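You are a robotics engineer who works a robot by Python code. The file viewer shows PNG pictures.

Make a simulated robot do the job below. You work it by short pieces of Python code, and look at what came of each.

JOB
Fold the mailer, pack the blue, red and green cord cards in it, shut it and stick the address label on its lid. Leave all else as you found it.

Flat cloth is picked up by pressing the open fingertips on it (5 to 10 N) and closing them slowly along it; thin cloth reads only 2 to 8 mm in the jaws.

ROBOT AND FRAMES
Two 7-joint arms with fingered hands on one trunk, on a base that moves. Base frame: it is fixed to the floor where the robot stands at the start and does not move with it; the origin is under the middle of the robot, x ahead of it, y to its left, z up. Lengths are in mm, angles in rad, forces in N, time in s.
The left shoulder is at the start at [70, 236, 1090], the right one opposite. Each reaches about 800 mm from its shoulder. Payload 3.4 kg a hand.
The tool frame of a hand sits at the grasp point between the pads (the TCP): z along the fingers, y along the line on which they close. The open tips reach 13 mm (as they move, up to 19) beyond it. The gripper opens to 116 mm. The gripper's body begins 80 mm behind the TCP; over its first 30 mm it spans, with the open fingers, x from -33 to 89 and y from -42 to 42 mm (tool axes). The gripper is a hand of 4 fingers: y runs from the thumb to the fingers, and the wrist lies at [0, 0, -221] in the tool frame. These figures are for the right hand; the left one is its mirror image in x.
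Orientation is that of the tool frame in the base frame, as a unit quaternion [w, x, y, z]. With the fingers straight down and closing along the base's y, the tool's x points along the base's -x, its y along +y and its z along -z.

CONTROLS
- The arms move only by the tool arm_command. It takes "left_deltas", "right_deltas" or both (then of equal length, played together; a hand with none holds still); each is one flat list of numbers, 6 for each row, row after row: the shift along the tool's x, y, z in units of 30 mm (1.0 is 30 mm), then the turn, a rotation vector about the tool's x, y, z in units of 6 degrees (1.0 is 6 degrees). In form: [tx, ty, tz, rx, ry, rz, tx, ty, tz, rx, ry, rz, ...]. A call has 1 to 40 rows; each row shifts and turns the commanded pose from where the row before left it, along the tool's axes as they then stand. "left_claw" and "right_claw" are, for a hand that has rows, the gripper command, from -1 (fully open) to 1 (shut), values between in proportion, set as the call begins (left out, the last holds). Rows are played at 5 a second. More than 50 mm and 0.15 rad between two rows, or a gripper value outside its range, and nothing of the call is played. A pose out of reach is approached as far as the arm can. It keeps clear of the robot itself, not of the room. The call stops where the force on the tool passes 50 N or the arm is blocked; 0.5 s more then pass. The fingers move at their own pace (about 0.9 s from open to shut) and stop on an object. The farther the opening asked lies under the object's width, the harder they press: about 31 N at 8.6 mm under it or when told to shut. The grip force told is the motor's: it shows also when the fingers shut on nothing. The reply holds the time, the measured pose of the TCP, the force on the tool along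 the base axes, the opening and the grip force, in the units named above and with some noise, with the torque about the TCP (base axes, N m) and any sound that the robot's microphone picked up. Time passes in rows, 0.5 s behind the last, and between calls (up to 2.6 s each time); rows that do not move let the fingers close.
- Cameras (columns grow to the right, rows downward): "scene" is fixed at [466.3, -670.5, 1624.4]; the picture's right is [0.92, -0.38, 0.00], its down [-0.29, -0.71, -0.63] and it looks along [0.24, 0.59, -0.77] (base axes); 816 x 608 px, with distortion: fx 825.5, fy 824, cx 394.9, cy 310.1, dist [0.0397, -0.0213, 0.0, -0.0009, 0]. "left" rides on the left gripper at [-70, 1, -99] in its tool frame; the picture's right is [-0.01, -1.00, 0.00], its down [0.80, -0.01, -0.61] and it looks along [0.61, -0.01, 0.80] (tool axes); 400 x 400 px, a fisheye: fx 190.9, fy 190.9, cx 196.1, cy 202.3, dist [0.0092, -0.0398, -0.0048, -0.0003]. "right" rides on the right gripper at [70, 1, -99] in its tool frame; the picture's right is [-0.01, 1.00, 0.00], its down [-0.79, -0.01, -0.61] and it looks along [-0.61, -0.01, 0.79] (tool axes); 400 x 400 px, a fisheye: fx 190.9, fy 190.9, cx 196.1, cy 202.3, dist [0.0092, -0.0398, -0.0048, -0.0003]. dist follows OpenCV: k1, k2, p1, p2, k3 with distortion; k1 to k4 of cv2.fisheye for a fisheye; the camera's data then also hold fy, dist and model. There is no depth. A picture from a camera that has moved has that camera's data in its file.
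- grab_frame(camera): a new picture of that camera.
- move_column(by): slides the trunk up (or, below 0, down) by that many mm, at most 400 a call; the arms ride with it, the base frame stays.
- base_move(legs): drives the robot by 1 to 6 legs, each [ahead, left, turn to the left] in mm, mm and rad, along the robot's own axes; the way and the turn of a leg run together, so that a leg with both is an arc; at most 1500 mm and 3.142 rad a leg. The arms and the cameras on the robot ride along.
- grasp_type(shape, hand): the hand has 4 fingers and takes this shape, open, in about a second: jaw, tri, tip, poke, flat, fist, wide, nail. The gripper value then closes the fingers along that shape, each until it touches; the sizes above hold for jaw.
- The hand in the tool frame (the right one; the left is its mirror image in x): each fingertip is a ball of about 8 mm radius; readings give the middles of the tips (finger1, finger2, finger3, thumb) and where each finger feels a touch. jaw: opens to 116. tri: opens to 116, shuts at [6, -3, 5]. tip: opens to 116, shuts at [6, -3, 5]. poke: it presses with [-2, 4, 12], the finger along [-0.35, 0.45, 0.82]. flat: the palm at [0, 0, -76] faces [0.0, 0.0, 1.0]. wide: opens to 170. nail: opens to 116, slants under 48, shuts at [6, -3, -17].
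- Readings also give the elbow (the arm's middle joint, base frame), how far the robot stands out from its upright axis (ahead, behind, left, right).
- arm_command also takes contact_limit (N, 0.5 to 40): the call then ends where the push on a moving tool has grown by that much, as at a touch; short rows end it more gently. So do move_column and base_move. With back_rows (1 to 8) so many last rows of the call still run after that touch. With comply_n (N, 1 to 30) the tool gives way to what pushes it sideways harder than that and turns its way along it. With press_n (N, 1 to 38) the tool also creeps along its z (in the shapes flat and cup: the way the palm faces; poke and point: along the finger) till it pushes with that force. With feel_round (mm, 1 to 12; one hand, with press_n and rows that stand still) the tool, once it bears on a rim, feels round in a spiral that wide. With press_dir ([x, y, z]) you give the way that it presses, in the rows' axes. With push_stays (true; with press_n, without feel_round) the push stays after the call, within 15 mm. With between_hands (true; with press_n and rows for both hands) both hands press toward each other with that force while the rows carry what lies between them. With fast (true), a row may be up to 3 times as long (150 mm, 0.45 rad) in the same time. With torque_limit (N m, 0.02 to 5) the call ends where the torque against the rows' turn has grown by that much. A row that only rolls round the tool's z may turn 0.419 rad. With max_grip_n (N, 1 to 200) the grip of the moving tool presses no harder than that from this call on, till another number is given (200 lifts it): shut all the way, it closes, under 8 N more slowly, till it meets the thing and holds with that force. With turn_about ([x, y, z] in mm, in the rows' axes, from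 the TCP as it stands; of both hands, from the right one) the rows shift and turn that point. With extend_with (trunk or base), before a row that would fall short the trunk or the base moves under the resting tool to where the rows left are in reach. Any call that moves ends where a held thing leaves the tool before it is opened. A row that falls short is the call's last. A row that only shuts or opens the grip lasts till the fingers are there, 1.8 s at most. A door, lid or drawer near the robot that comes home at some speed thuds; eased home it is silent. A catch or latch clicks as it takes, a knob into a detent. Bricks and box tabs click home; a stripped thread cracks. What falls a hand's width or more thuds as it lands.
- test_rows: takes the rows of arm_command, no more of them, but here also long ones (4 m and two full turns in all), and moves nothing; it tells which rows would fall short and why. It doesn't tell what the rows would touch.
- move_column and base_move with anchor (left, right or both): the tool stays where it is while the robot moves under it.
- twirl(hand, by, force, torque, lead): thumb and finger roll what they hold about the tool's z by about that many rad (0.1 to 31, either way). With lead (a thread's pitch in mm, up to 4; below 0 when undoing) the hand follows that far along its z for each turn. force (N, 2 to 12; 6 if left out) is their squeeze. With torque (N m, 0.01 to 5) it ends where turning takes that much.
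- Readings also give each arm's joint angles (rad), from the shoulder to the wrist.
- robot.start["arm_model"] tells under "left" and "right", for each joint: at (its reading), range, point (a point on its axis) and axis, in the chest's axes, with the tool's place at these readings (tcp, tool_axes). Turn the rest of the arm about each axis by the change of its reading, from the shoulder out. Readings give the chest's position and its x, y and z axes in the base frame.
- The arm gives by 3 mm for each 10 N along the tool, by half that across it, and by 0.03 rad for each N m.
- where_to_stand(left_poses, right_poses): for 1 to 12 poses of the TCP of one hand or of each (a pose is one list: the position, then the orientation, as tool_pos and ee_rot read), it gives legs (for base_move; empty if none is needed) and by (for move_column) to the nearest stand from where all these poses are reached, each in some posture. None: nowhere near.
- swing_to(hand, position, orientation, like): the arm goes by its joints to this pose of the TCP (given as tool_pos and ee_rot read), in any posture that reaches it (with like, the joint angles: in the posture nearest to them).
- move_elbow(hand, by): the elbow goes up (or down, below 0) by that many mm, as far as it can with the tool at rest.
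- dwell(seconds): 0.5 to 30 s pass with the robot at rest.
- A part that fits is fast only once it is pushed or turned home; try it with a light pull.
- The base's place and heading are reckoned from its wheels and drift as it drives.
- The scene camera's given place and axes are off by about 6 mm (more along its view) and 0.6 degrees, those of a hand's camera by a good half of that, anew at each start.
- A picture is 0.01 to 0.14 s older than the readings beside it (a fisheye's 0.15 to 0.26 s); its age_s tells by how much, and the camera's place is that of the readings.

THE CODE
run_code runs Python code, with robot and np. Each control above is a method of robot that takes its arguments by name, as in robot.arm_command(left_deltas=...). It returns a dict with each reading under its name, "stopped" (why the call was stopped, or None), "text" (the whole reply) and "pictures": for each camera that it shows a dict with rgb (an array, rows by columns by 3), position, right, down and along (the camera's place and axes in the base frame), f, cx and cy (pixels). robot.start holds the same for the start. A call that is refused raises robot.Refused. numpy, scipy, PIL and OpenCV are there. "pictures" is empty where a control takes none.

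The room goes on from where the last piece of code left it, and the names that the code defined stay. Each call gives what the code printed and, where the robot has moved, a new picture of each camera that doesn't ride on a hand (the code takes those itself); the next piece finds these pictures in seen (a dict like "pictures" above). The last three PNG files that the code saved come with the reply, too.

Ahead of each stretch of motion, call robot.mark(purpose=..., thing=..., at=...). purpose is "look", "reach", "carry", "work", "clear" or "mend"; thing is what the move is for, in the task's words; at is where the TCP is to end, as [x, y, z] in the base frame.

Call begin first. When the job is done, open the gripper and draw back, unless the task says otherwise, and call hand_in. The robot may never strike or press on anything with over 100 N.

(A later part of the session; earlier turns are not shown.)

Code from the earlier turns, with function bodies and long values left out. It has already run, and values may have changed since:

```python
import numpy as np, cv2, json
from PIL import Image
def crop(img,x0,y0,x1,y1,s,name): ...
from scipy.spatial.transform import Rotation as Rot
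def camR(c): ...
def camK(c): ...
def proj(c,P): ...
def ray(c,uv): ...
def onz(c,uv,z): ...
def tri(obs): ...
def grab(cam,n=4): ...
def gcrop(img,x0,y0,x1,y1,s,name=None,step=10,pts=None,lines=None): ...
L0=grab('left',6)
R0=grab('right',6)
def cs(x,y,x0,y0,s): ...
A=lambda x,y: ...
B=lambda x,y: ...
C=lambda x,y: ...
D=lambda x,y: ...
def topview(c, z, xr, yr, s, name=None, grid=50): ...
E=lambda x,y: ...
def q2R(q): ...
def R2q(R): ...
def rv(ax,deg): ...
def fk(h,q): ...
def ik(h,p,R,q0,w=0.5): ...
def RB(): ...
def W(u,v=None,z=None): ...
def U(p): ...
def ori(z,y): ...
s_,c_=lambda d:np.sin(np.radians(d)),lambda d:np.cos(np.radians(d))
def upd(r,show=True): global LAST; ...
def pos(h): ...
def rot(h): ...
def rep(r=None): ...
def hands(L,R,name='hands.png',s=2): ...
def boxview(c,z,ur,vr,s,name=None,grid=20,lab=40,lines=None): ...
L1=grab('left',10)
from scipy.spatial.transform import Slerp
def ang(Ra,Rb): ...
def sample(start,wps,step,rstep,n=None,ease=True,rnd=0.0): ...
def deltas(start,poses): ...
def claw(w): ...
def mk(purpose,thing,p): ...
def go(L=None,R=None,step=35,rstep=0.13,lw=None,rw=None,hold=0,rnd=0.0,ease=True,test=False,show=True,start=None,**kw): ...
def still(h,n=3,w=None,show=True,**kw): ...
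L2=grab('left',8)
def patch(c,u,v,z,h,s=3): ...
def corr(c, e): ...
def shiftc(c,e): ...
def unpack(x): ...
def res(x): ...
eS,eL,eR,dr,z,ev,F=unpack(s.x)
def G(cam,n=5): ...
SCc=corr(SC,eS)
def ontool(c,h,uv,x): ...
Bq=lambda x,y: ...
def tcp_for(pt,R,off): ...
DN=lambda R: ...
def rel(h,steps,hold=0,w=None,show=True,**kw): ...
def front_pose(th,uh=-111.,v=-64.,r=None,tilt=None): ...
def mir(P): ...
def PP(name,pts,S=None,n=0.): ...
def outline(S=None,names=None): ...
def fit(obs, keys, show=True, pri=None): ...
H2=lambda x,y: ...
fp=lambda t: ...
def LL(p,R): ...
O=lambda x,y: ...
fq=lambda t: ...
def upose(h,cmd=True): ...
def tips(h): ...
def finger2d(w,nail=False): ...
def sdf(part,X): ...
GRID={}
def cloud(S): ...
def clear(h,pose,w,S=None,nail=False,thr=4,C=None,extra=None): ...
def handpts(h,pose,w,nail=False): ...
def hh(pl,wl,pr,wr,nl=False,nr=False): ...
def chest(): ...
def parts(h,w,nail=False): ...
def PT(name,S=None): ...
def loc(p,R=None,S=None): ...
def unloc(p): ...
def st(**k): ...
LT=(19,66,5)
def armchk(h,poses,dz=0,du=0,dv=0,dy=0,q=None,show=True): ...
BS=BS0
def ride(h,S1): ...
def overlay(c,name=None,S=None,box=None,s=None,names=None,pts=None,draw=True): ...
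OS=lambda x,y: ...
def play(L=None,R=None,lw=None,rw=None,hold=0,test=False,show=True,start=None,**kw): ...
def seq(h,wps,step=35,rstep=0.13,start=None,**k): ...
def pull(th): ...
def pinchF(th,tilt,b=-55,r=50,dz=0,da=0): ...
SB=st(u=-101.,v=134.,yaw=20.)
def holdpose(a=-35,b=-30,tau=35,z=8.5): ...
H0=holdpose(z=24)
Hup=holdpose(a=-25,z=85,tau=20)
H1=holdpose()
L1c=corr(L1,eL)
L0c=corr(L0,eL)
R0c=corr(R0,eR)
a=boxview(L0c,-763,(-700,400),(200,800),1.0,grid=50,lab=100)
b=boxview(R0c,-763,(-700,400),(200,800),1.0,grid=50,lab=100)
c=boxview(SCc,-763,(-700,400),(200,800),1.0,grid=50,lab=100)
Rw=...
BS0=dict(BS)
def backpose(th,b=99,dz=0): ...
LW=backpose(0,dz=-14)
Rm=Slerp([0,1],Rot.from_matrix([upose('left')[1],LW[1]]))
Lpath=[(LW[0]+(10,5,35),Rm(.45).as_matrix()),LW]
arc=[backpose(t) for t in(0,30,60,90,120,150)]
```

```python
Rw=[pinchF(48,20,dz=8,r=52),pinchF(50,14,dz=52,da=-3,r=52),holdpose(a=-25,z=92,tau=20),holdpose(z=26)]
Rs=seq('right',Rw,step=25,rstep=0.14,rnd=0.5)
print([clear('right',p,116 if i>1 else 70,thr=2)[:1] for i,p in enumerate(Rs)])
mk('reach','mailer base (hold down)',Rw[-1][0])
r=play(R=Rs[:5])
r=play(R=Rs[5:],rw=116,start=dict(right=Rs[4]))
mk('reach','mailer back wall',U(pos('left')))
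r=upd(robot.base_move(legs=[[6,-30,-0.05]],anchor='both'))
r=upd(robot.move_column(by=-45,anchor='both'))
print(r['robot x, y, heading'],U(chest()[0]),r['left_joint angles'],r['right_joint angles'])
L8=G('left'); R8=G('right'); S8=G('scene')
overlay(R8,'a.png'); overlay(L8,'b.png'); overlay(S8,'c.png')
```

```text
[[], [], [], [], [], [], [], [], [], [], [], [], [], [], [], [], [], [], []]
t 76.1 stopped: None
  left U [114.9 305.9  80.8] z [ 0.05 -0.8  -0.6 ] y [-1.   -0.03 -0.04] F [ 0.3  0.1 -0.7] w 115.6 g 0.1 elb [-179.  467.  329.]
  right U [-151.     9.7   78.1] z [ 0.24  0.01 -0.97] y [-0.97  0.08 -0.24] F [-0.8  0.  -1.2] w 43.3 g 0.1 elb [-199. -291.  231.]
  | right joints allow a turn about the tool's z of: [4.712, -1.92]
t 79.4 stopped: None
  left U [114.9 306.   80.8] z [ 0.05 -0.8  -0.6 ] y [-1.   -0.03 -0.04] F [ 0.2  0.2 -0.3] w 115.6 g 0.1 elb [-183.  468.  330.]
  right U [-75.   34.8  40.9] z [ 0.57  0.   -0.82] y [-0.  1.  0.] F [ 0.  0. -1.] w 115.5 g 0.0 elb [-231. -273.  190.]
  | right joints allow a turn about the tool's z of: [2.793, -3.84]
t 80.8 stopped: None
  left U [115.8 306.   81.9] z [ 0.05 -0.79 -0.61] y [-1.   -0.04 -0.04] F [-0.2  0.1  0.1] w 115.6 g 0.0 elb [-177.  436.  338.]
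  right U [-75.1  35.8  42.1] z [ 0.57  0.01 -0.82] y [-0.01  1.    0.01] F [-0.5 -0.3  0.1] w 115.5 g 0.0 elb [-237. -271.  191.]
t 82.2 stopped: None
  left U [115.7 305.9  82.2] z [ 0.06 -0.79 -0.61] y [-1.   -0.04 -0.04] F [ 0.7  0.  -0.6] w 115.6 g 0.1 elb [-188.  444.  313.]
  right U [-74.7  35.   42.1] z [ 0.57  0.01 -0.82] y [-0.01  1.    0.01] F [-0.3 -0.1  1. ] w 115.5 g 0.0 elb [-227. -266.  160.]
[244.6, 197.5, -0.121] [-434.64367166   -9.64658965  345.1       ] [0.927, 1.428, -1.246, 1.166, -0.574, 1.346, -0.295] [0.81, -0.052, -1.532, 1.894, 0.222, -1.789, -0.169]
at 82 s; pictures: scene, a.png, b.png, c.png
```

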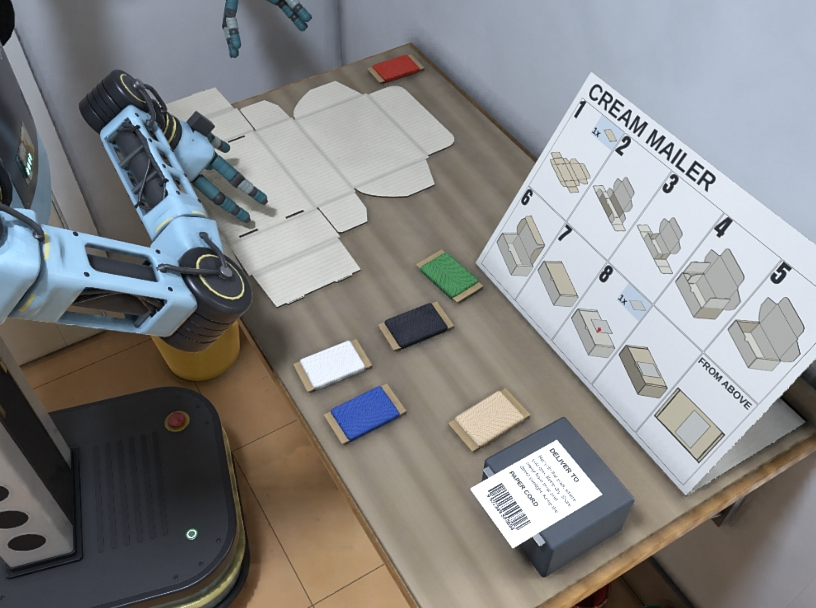

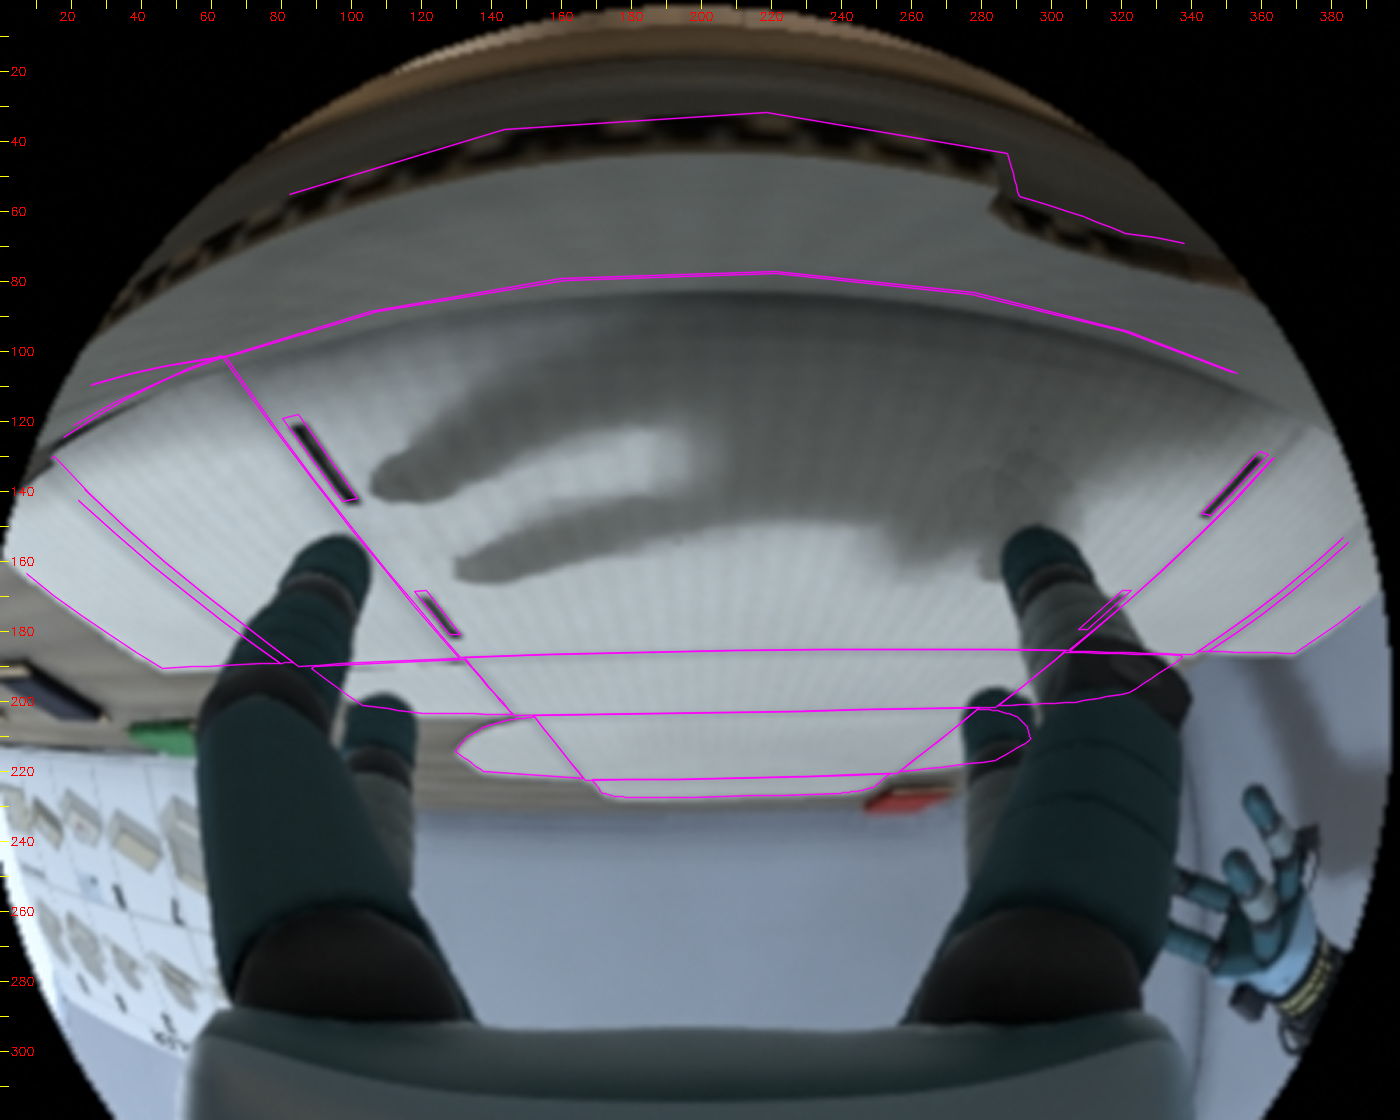

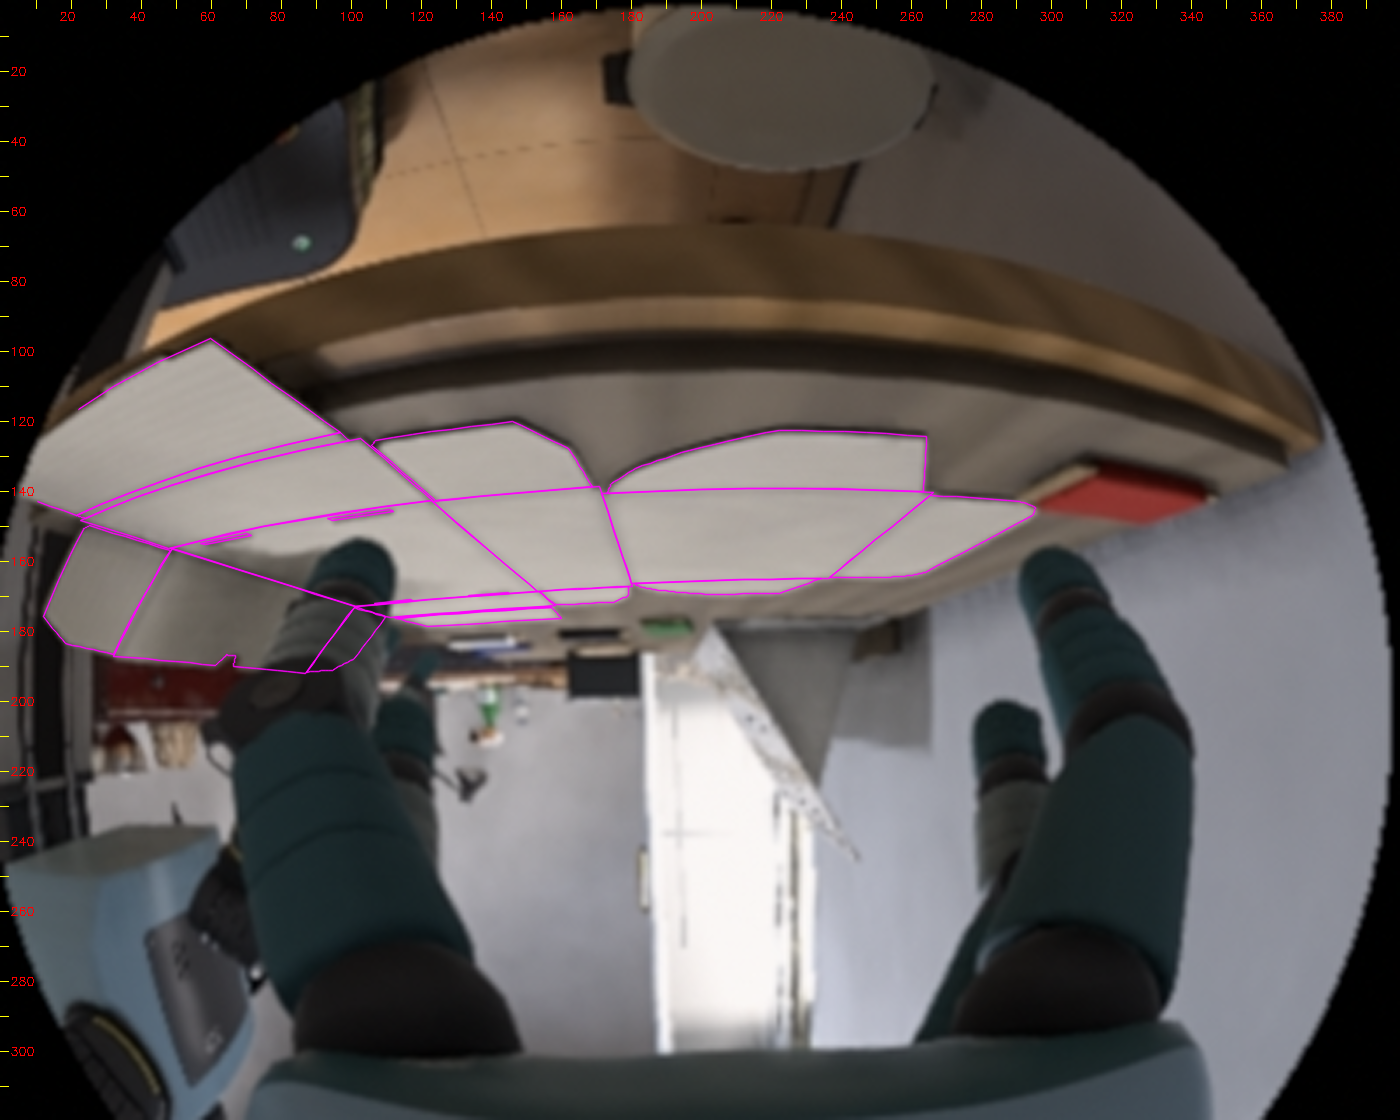

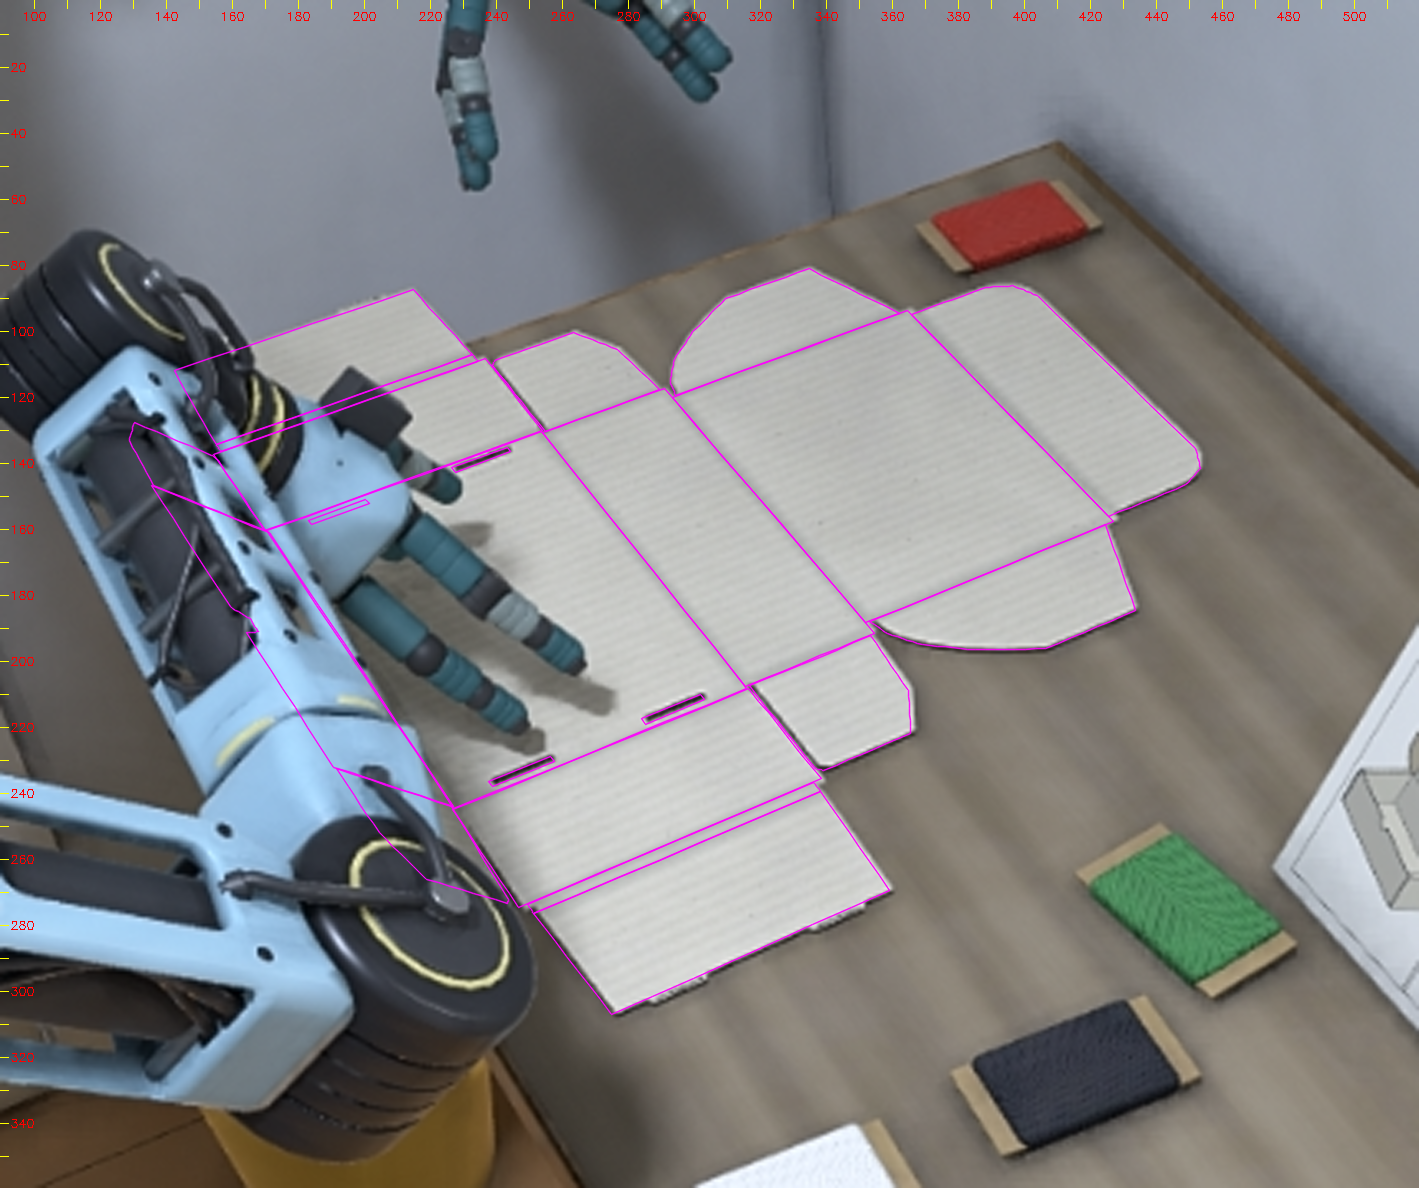

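```python
for col in(140,200,260):
    print(col,[(row,U(onz(L8,(col,row),762.3)).round(1)[:2].tolist()) for row in {140:(71,91,99,109),200:(63,84,93,105),260:(66,87,96,107)}[col]])
print(U(L8['position']))
a=boxview(L8,-1,(-100,300),(200,300),3,grid=10,lab=20); b=boxview(L1c,-1,(-100,300),(200,300),3,grid=10,lab=20); c=boxview(SCc,-1,(-100,300),(200,300),3,grid=10,lab=20); d=boxview(corr(L2,eL),-1,(-100,300),(200,300),3,grid=10,lab=20)
Image.fromarray(np.hstack([a,b,c,d])).save('a.png')
```

```text
140 [(71, [77.4, 322.2]), (91, [71.8, 296.1]), (99, [68.9, 283.4]), (109, [64.6, 265.0])]
200 [(63, [116.8, 326.3]), (84, [118.3, 300.5]), (93, [119.0, 286.9]), (105, [120.2, 265.5])]
260 [(66, [156.5, 328.6]), (87, [165.5, 301.7]), (96, [170.4, 287.4]), (107, [177.7, 266.8])]
[107.13736841 424.19001252  86.59160754]
at 82 s; pictures: a.png
```

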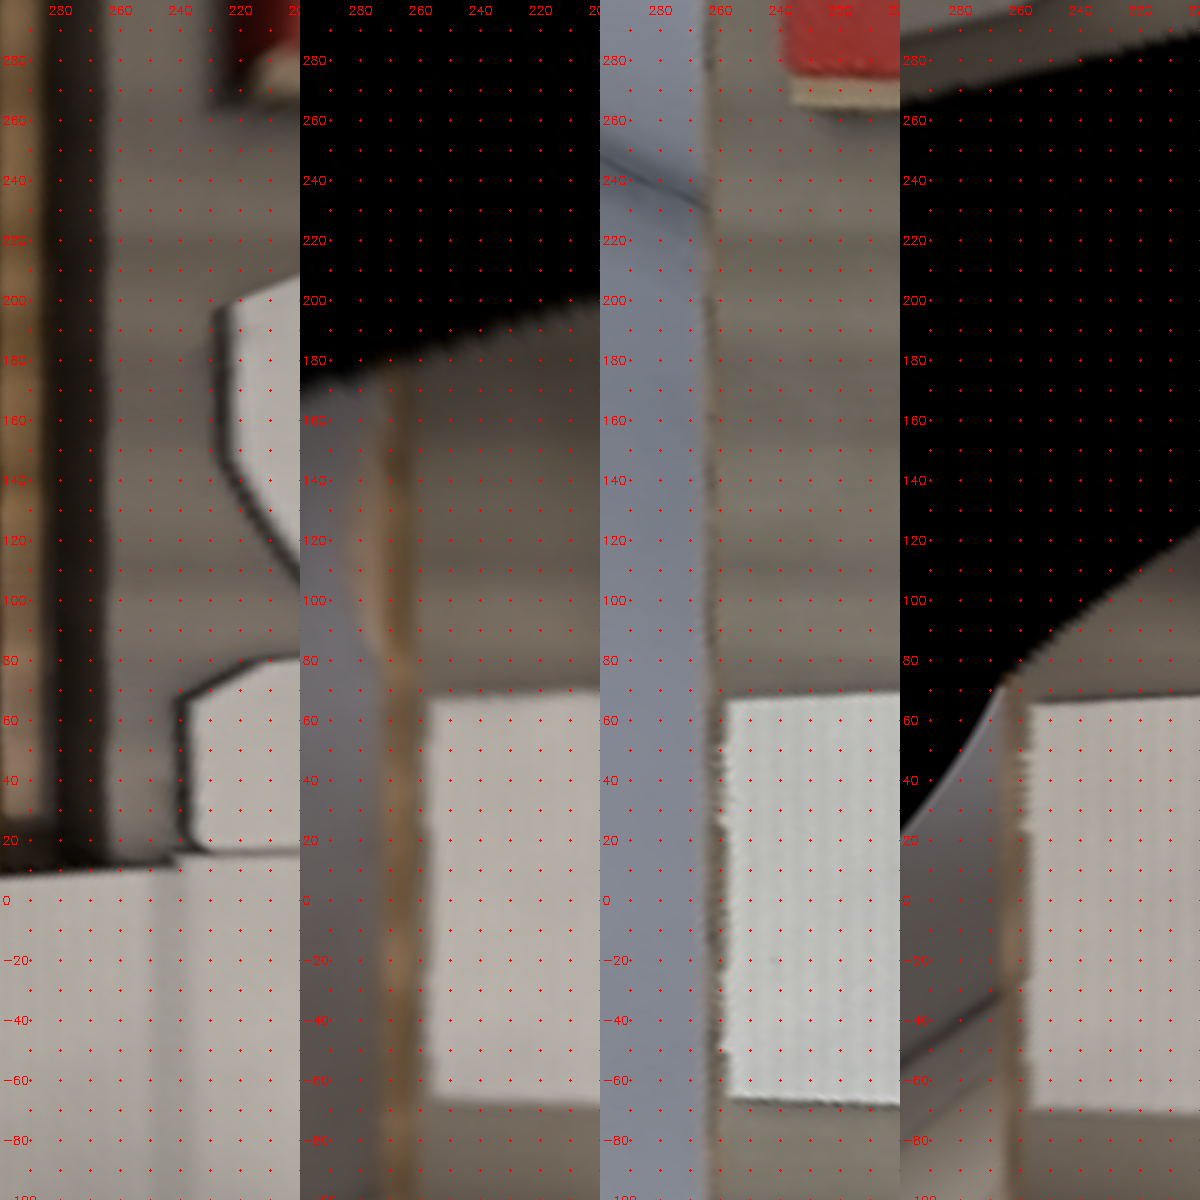

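```python
TAB=np.array([(u,v,-1.) for u in np.arange(-162,368,4) for v in np.r_[np.arange(263,200,-3),np.arange(198,-720,-8)]]+[(u,v,-14.) for u in np.arange(-162,368,3) for v in np.arange(283,262,-3)]+[(u,283,z) for u in np.arange(-162,368,3) for z in np.arange(-40,-14,3)]+[(-162,v,z) for v in np.arange(-300,283,4) for z in np.arange(-40,-1,4)])
BS0=dict(BS); SB=st(u=-101.,v=151.,yaw=25.); BS.update(SB)
def backpose(th,b=99,dz=0):
    roll=np.interp(th,[20,70,150],[0,45,95]); yaw=np.interp(th,[0,25,70,110],[20,18,4,0])
    r=np.interp(th,[0,22,70,150],[60,57,57,53])
    R=rv((0,0,1),yaw)@rv((0,-1,0),roll)@ori((0,-1,0),(-1,0,0))
    pt=np.array([72.8+r*c_(th)+9*s_(th),b,r*s_(th)-9*c_(th)+dz])
    return loc(tcp_for(pt,R,LT),R)
LW=backpose(0,dz=-15)
print('wait',LW[0],clear('left',LW,116,thr=8))
for th in(0,15,30,45,60,90,120,150): print(th,clear('left',backpose(th),116,st(B=th),thr=5)[:4],[x for x in clear('left',backpose(th),116,st(B=th),thr=12) if x[1]=='table'][:1])
Rm=Slerp([0,1],Rot.from_matrix([upose('left')[1],LW[1]]))
Lpath=[(np.array([108,335,5.]),Rm(.55).as_matrix()),(np.array([92,345,-42.]),Rm(.97).as_matrix()),LW]
arc=[backpose(t) for t in(0,30,60,90,120,150)]
armchk('left',Lpath+arc); H1=holdpose(); armchk('right',[H1])
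print('red card gap',min(np.linalg.norm(np.clip(p[:2],(260,176),(350,232))-p[:2]) for p in PP('T',GRID['T'])))
BS.update(BS0)
print([clear('left',p,116,thr=10)[:1] for p in seq('left',Lpath,step=20)])
go(L=Lpath+arc,R=[holdpose(),H1],step=25,test=True)
```

```text
wait [ 20.65197986 347.05275754 -43.        ] [(6.0, 'table', 'f2d')]
0 [(-2.4, 'eBL', 'f2p'), (-1.3, 'eBL', 'f2m'), (-1.3, 'wL', 'f3m'), (0.1, 'B', 'f2d')] [(6.8, 'table', 'f2d')]
15 [(-2.8, 'eBL', 'f2p'), (-2.0, 'eBL', 'f2m'), (-0.5, 'eBL', 'f2d'), (-0.3, 'B', 'f2d')] [(5.2, 'table', 'f1d')]
30 [(-4.4, 'eBL', 'f2p'), (-3.4, 'eBL', 'f2m'), (-1.2, 'eBL', 'f2d'), (-0.7, 'B', 'f2d')] [(7.2, 'table', 'f1d')]
45 [(-4.1, 'eBL', 'f2p'), (-3.2, 'eBL', 'f2m'), (-1.3, 'eBL', 'f2d'), (-0.6, 'B', 'f2d')] []
60 [(-1.9, 'eBL', 'f2m'), (-1.5, 'eBL', 'f2p'), (-0.5, 'eBL', 'f2d'), (-0.1, 'B', 'f2d')] []
90 [(-0.1, 'eBL', 'f2m'), (0.1, 'B', 'f2d'), (0.7, 'eBL', 'f2d'), (3.5, 'eBL', 'f2p')] []
120 [(0.2, 'B', 'f2d'), (1.0, 'eBL', 'f2m'), (1.3, 'eBL', 'f2d'), (4.5, 'B', 'f2m')] []
150 [(0.2, 'B', 'f2d'), (1.4, 'eBL', 'f2d'), (1.5, 'eBL', 'f2m'), (4.8, 'B', 'f2m')] []
  e 0.0 [ 0.46  1.36 -1.26  1.03  0.24  1.19 -0.81] elb [-201.  446.  273.] wr [ 10. 524.  68.]
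  e 0.0 [ 0.16  1.15 -1.14  0.88  0.68  1.31 -1.05] elb [-218.  426.  211.] wr [-61. 505. -38.]
  e 0.0 [-0.05  1.27 -1.17  1.12  0.86  1.39 -1.26] elb [-241.  448.  238.] wr [-136.  504.  -43.]
  e 0.0 [-0.07  1.34 -1.16  1.2   0.89  1.38 -1.28] elb [-240.  454.  254.] wr [-136.  504.  -28.]
  e 0.0 [-0.08  1.49 -1.16  1.35  0.89  1.39 -1.42] elb [-235.  463.  294.] wr [-127.  509.   12.]
  e 0.0 [-0.05  1.67 -1.16  1.51  0.8   1.42 -1.84] elb [-230.  467.  344.] wr [-110.  513.   68.]
  e 0.0 [-0.02  1.82 -1.24  1.7   0.77  1.45 -2.27] elb [-232.  464.  385.] wr [-126.  500.  101.]
  e 0.0 [ 0.    1.9  -1.34  1.85  0.75  1.46 -2.7 ] elb [-237.  462.  405.] wr [-159.  483.  111.]
  e 0.0 [ 0.67  1.92 -1.94  1.94  0.54  1.33 -3.  ] elb [-293.  474.  391.] wr [-198.  465.  102.]
  e 0.0 [ 0.83 -0.13 -1.64  1.82  0.29 -1.53 -0.41] elb [-222. -241.  164.] wr [-224.   61.  205.]
red card gap 17.961250473726693
[[], [], [], [], [], [], [(4.2, 'table', 'f2d')], [(4.5, 'table', 'f2d')], [(4.9, 'table', 'f2d')], [(5.3, 'table', 'f2d')], [(5.7, 'table', 'f2d')], [(6.0, 'table', 'f2d')]]
26 rows: every row is in reach
left fingertips at the last pose, as now bent (base frame): [[561.0, 526.0, 800.0], [529.0, 505.0, 796.0], [519.0, 499.0, 928.0], [551.0, 520.0, 931.0]]
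right fingertips at the last pose, as now bent (base frame): [[507.0, 416.0, 772.0], [533.0, 433.0, 794.0], [604.0, 322.0, 794.0], [578.0, 305.0, 773.0]]
at 82 s; pictures: scene
```

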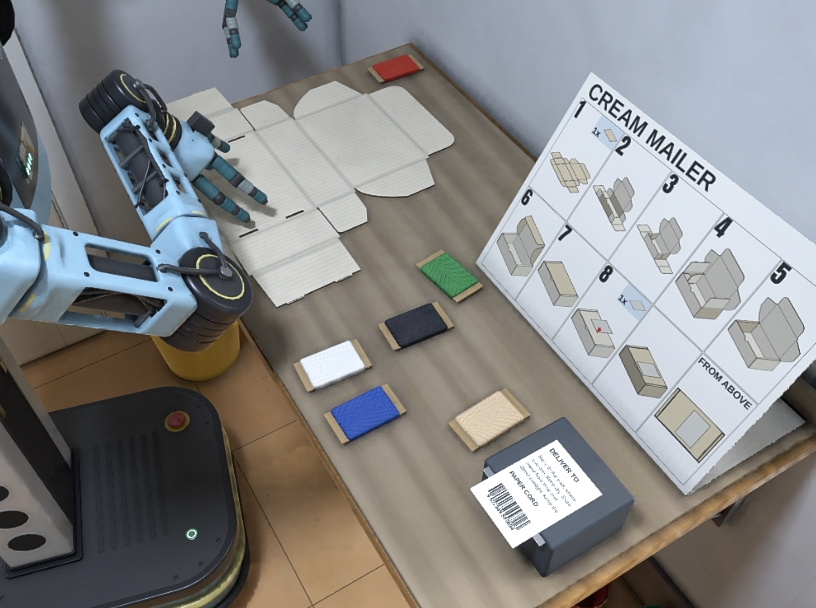

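```python
def blend(S0,S1,t):
    tu=min(1,t*1.7); tv=np.interp(t,[0,.35,1],[0,.12,1])
    return dict(S0,u=S0['u']+(S1['u']-S0['u'])*tu,v=S0['v']+(S1['v']-S0['v'])*tv,yaw=S0['yaw']+(S1['yaw']-S0['yaw'])*tv)
gap=lambda S:min(np.linalg.norm(np.clip(p[:2],(260,176),(350,232))-p[:2]) for p in np.vstack([PP('T',GRID['T'],S),PP('wL',GRID['wL'],S)]))
print([round(gap(blend(BS,SB,t)),1) for t in np.linspace(0,1,11)])
Lpath[0]=(np.array([108,329,8.]),Lpath[0][1])
Ls=seq('left',Lpath,step=18,rstep=0.1,rnd=0.7)
print([clear('left',p,116,thr=6)[:1] for p in Ls])
mk('reach','mailer back wall',LW[0])
r=play(Ls,seq('right',[holdpose(z=12)],step=3))
if not r['stopped']:
    RH=holdpose()[1]
    mk('work','mailer base (hold down)',holdpose()[0])
    r=still('right',4,press_n=20,push_stays=True,press_dir=DN(RH))
L8=G('left'); overlay(L8,'b.png'); print(tips('left').round(1),tips('right').round(1))
```

```text
[np.float64(10.2), np.float64(2.7), np.float64(0.0), np.float64(2.9), np.float64(9.8), np.float64(18.9), np.float64(24.5), np.float64(20.5), np.float64(14.2), np.float64(14.1), np.float64(18.0)]
[[], [], [], [], [], [], [], [], [(2.9, 'table', 'f2d')], [(3.5, 'table', 'f2d')], [(4.7, 'table', 'f2d')], [(5.0, 'table', 'f2d')], [(5.4, 'table', 'f2d')], [(5.7, 'table', 'f2d')], [(6.0, 'table', 'f2d')]]
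t 85.7 stopped: None
  left U [ 17.7 346.3 -42.9] z [ 0.7  -0.71  0.  ] y [-0.71 -0.7   0.01] F [0.4 0.  0.9] w 115.6 g 0.1 elb [-237.  444.  242.]
  right U [-75.2  34.2  27.3] z [ 0.58  0.01 -0.82] y [-0.02  1.    0.  ] F [ 0.3 -0.3  0.4] w 115.5 g 0.0 elb [-229. -268.  154.]
  | left joints allow a turn about the tool's z of: [1.745, -4.189]
  | right joints allow a turn about the tool's z of: [1.396, -3.491]
t 86.8 stopped: None
  left U [ 17.1 345.9 -42.8] z [ 0.7  -0.71  0.  ] y [-0.71 -0.7   0.01] F [-0.2 -1.6 -0.7] w 115.6 g 0.1 elb [-236.  440.  238.]
  right U [-76.8  33.6  22.3] z [ 0.58  0.02 -0.82] y [-0.01  1.    0.02] F [ 1.2 -2.8 22.4] w 115.4 g 0.0 elb [-234. -273.  152.]
  | left_mean force: [0.13, -0.15, -0.4]
  | right_mean force: [1.59, -1.53, 13.47]
  | right_still pressing with: 20
  | right_touch: [[23.1, 72.8, 9.8], -, -, [20.4, -67.2, 9.7]]
  | right joints allow a turn about the tool's z of: [1.396, -3.665]
[[-26.3 295.5 -61.5]
 [-26.6 295.9 -24.1]
 [ 67.7 389.1 -24.6]
 [ 67.6 388.8 -62.1]] [[-89.7  99.7   9.3]
 [-59.6  99.4  30.3]
 [-57.7 -32.4  28.1]
 [-88.  -32.8   8.2]]
at 87 s; pictures: scene, b.png
```

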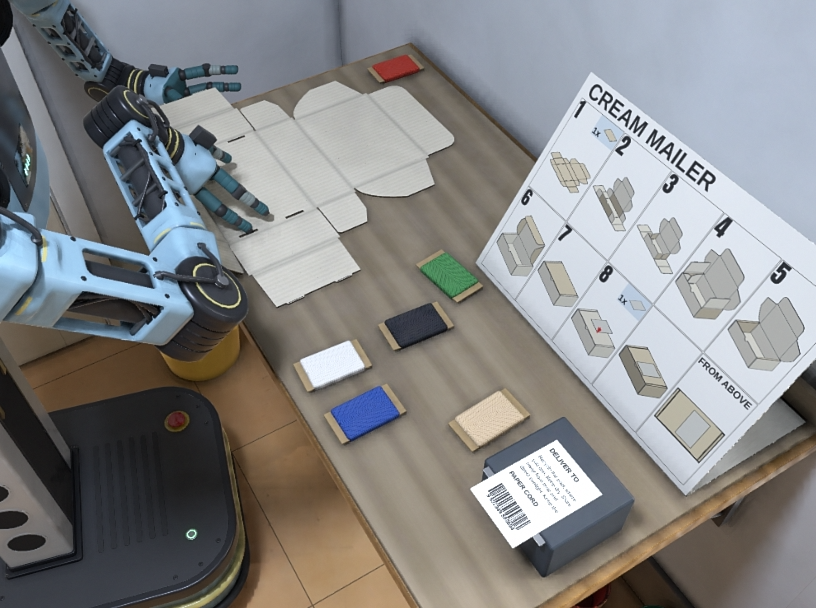

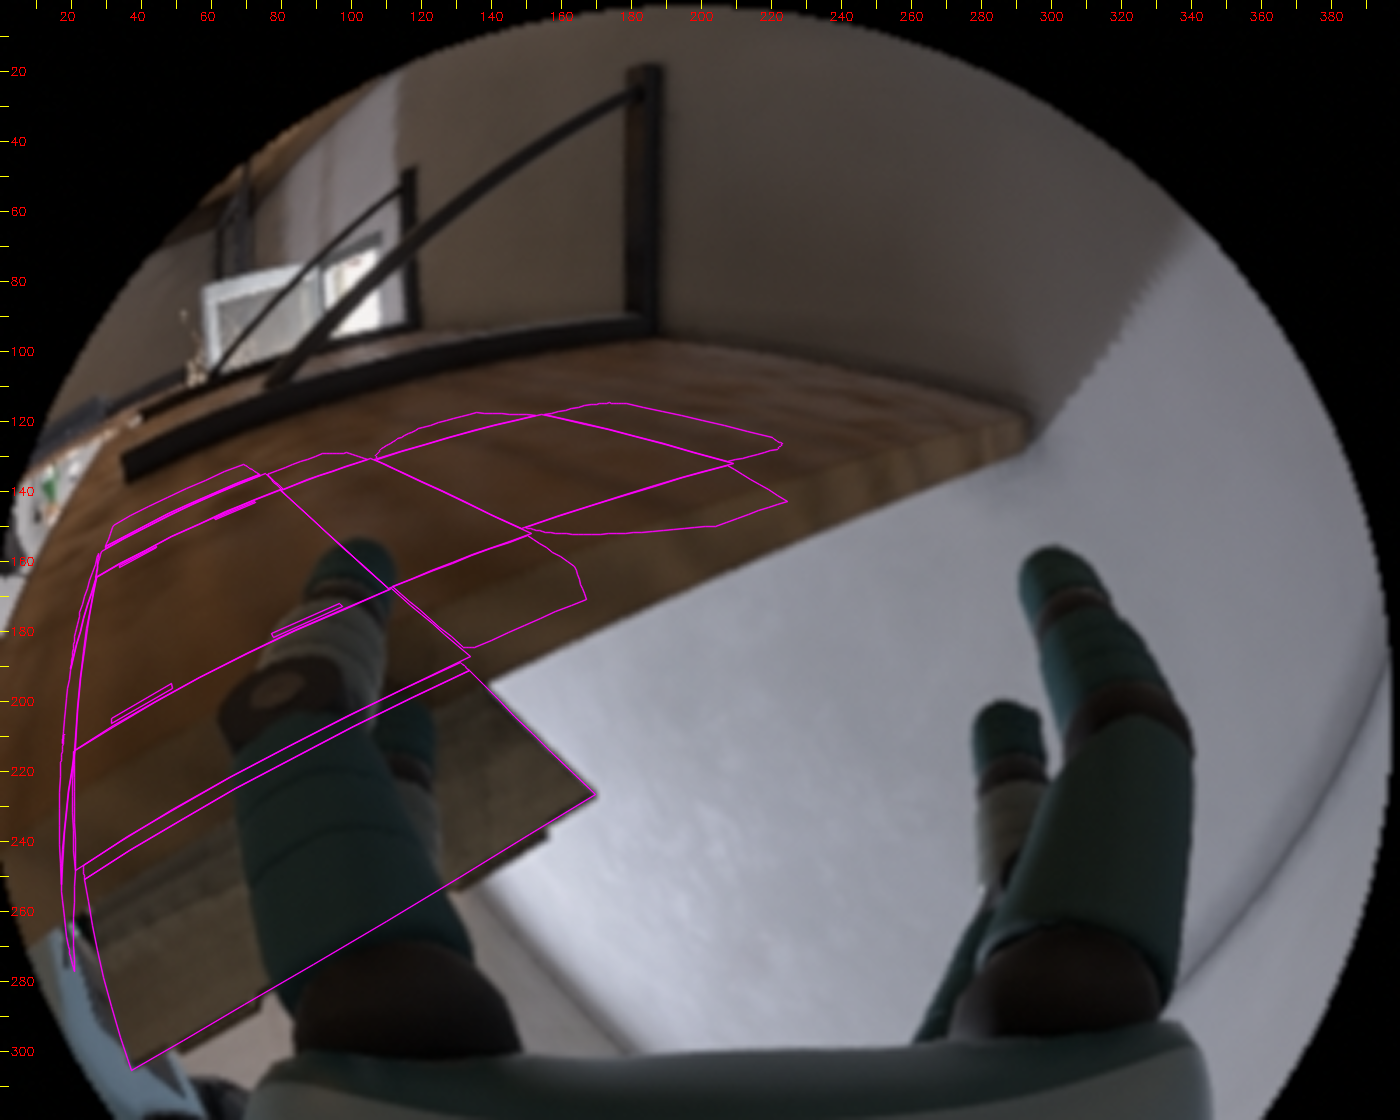

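```python
def blend(S0,S1,t):
    tu=min(1,t/0.36); tv=np.interp(t,[0,.25,.36,1],[0,0,.07,1])
    return dict(S0,u=S0['u']+(S1['u']-S0['u'])*tu,v=S0['v']+(S1['v']-S0['v'])*tv,yaw=S0['yaw']+(S1['yaw']-S0['yaw'])*tv)
SB2=dict(SB,u=-104.,v=153.,yaw=26.)
ts=np.linspace(0,1,19)[1:]
print([float(round(gap(blend(BS,SB2,t)),1)) for t in ts])
Rs=[ride('right',blend(BS,SB2,t)) for t in ts]
st0=dict(right=upose('right',False))
play(R=Rs,start=st0,test=True)
mk('work','mailer (slide back wall over the table end)',Rs[-1][0])
r=play(R=Rs,start=st0,hold=2,press_n=22,push_stays=True,press_dir=DN(RH))
BS.update(SB)
L8=G('left'); R8=G('right'); S8=G('scene')
overlay(R8,'a.png'); overlay(L8,'b.png'); overlay(S8,'c.png')
```

```text
[10.2, 12.2, 15.5, 18.9, 21.5, 25.9, 26.3, 28.0, 28.9, 28.7, 27.7, 25.6, 22.6, 18.7, 15.5, 17.4, 19.7, 22.1]
18 rows: ['every row is in reach', 'right fingertips at the last pose, as now bent (base frame): [[503.0, 416.0, 762.0], [529.0, 433.0, 783.0], [603.0, 323.0, 783.0], [578.0, 306.0, 763.0]]']
t 91.2 stopped: None
  left U [ 17.8 345.9 -41.7] z [ 0.7  -0.71  0.  ] y [-0.71 -0.7   0.  ] F [-0.  -0.8 -0.5] w 115.6 g 0.2 elb [-236.  440.  238.]
  right U [-112.8  112.4   20.4] z [ 0.51  0.25 -0.82] y [-0.43  0.9   0.01] F [-1.3 -7.1 22. ] w 114.8 g 0.0 elb [-226. -246.  160.]
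  | left_mean force: [-0.01, 0.13, -0.17]
  | right_mean force: [0.3, -7.7, 22.04]
  | right_still pressing with: 22
  | right_touch: [[23.6, 74.0, 9.3], -, -, [20.5, -69.2, 8.8]]
  | right joints allow a turn about the tool's z of: [0.873, -2.967]
at 91 s; pictures: scene, a.png, b.png, c.png
```

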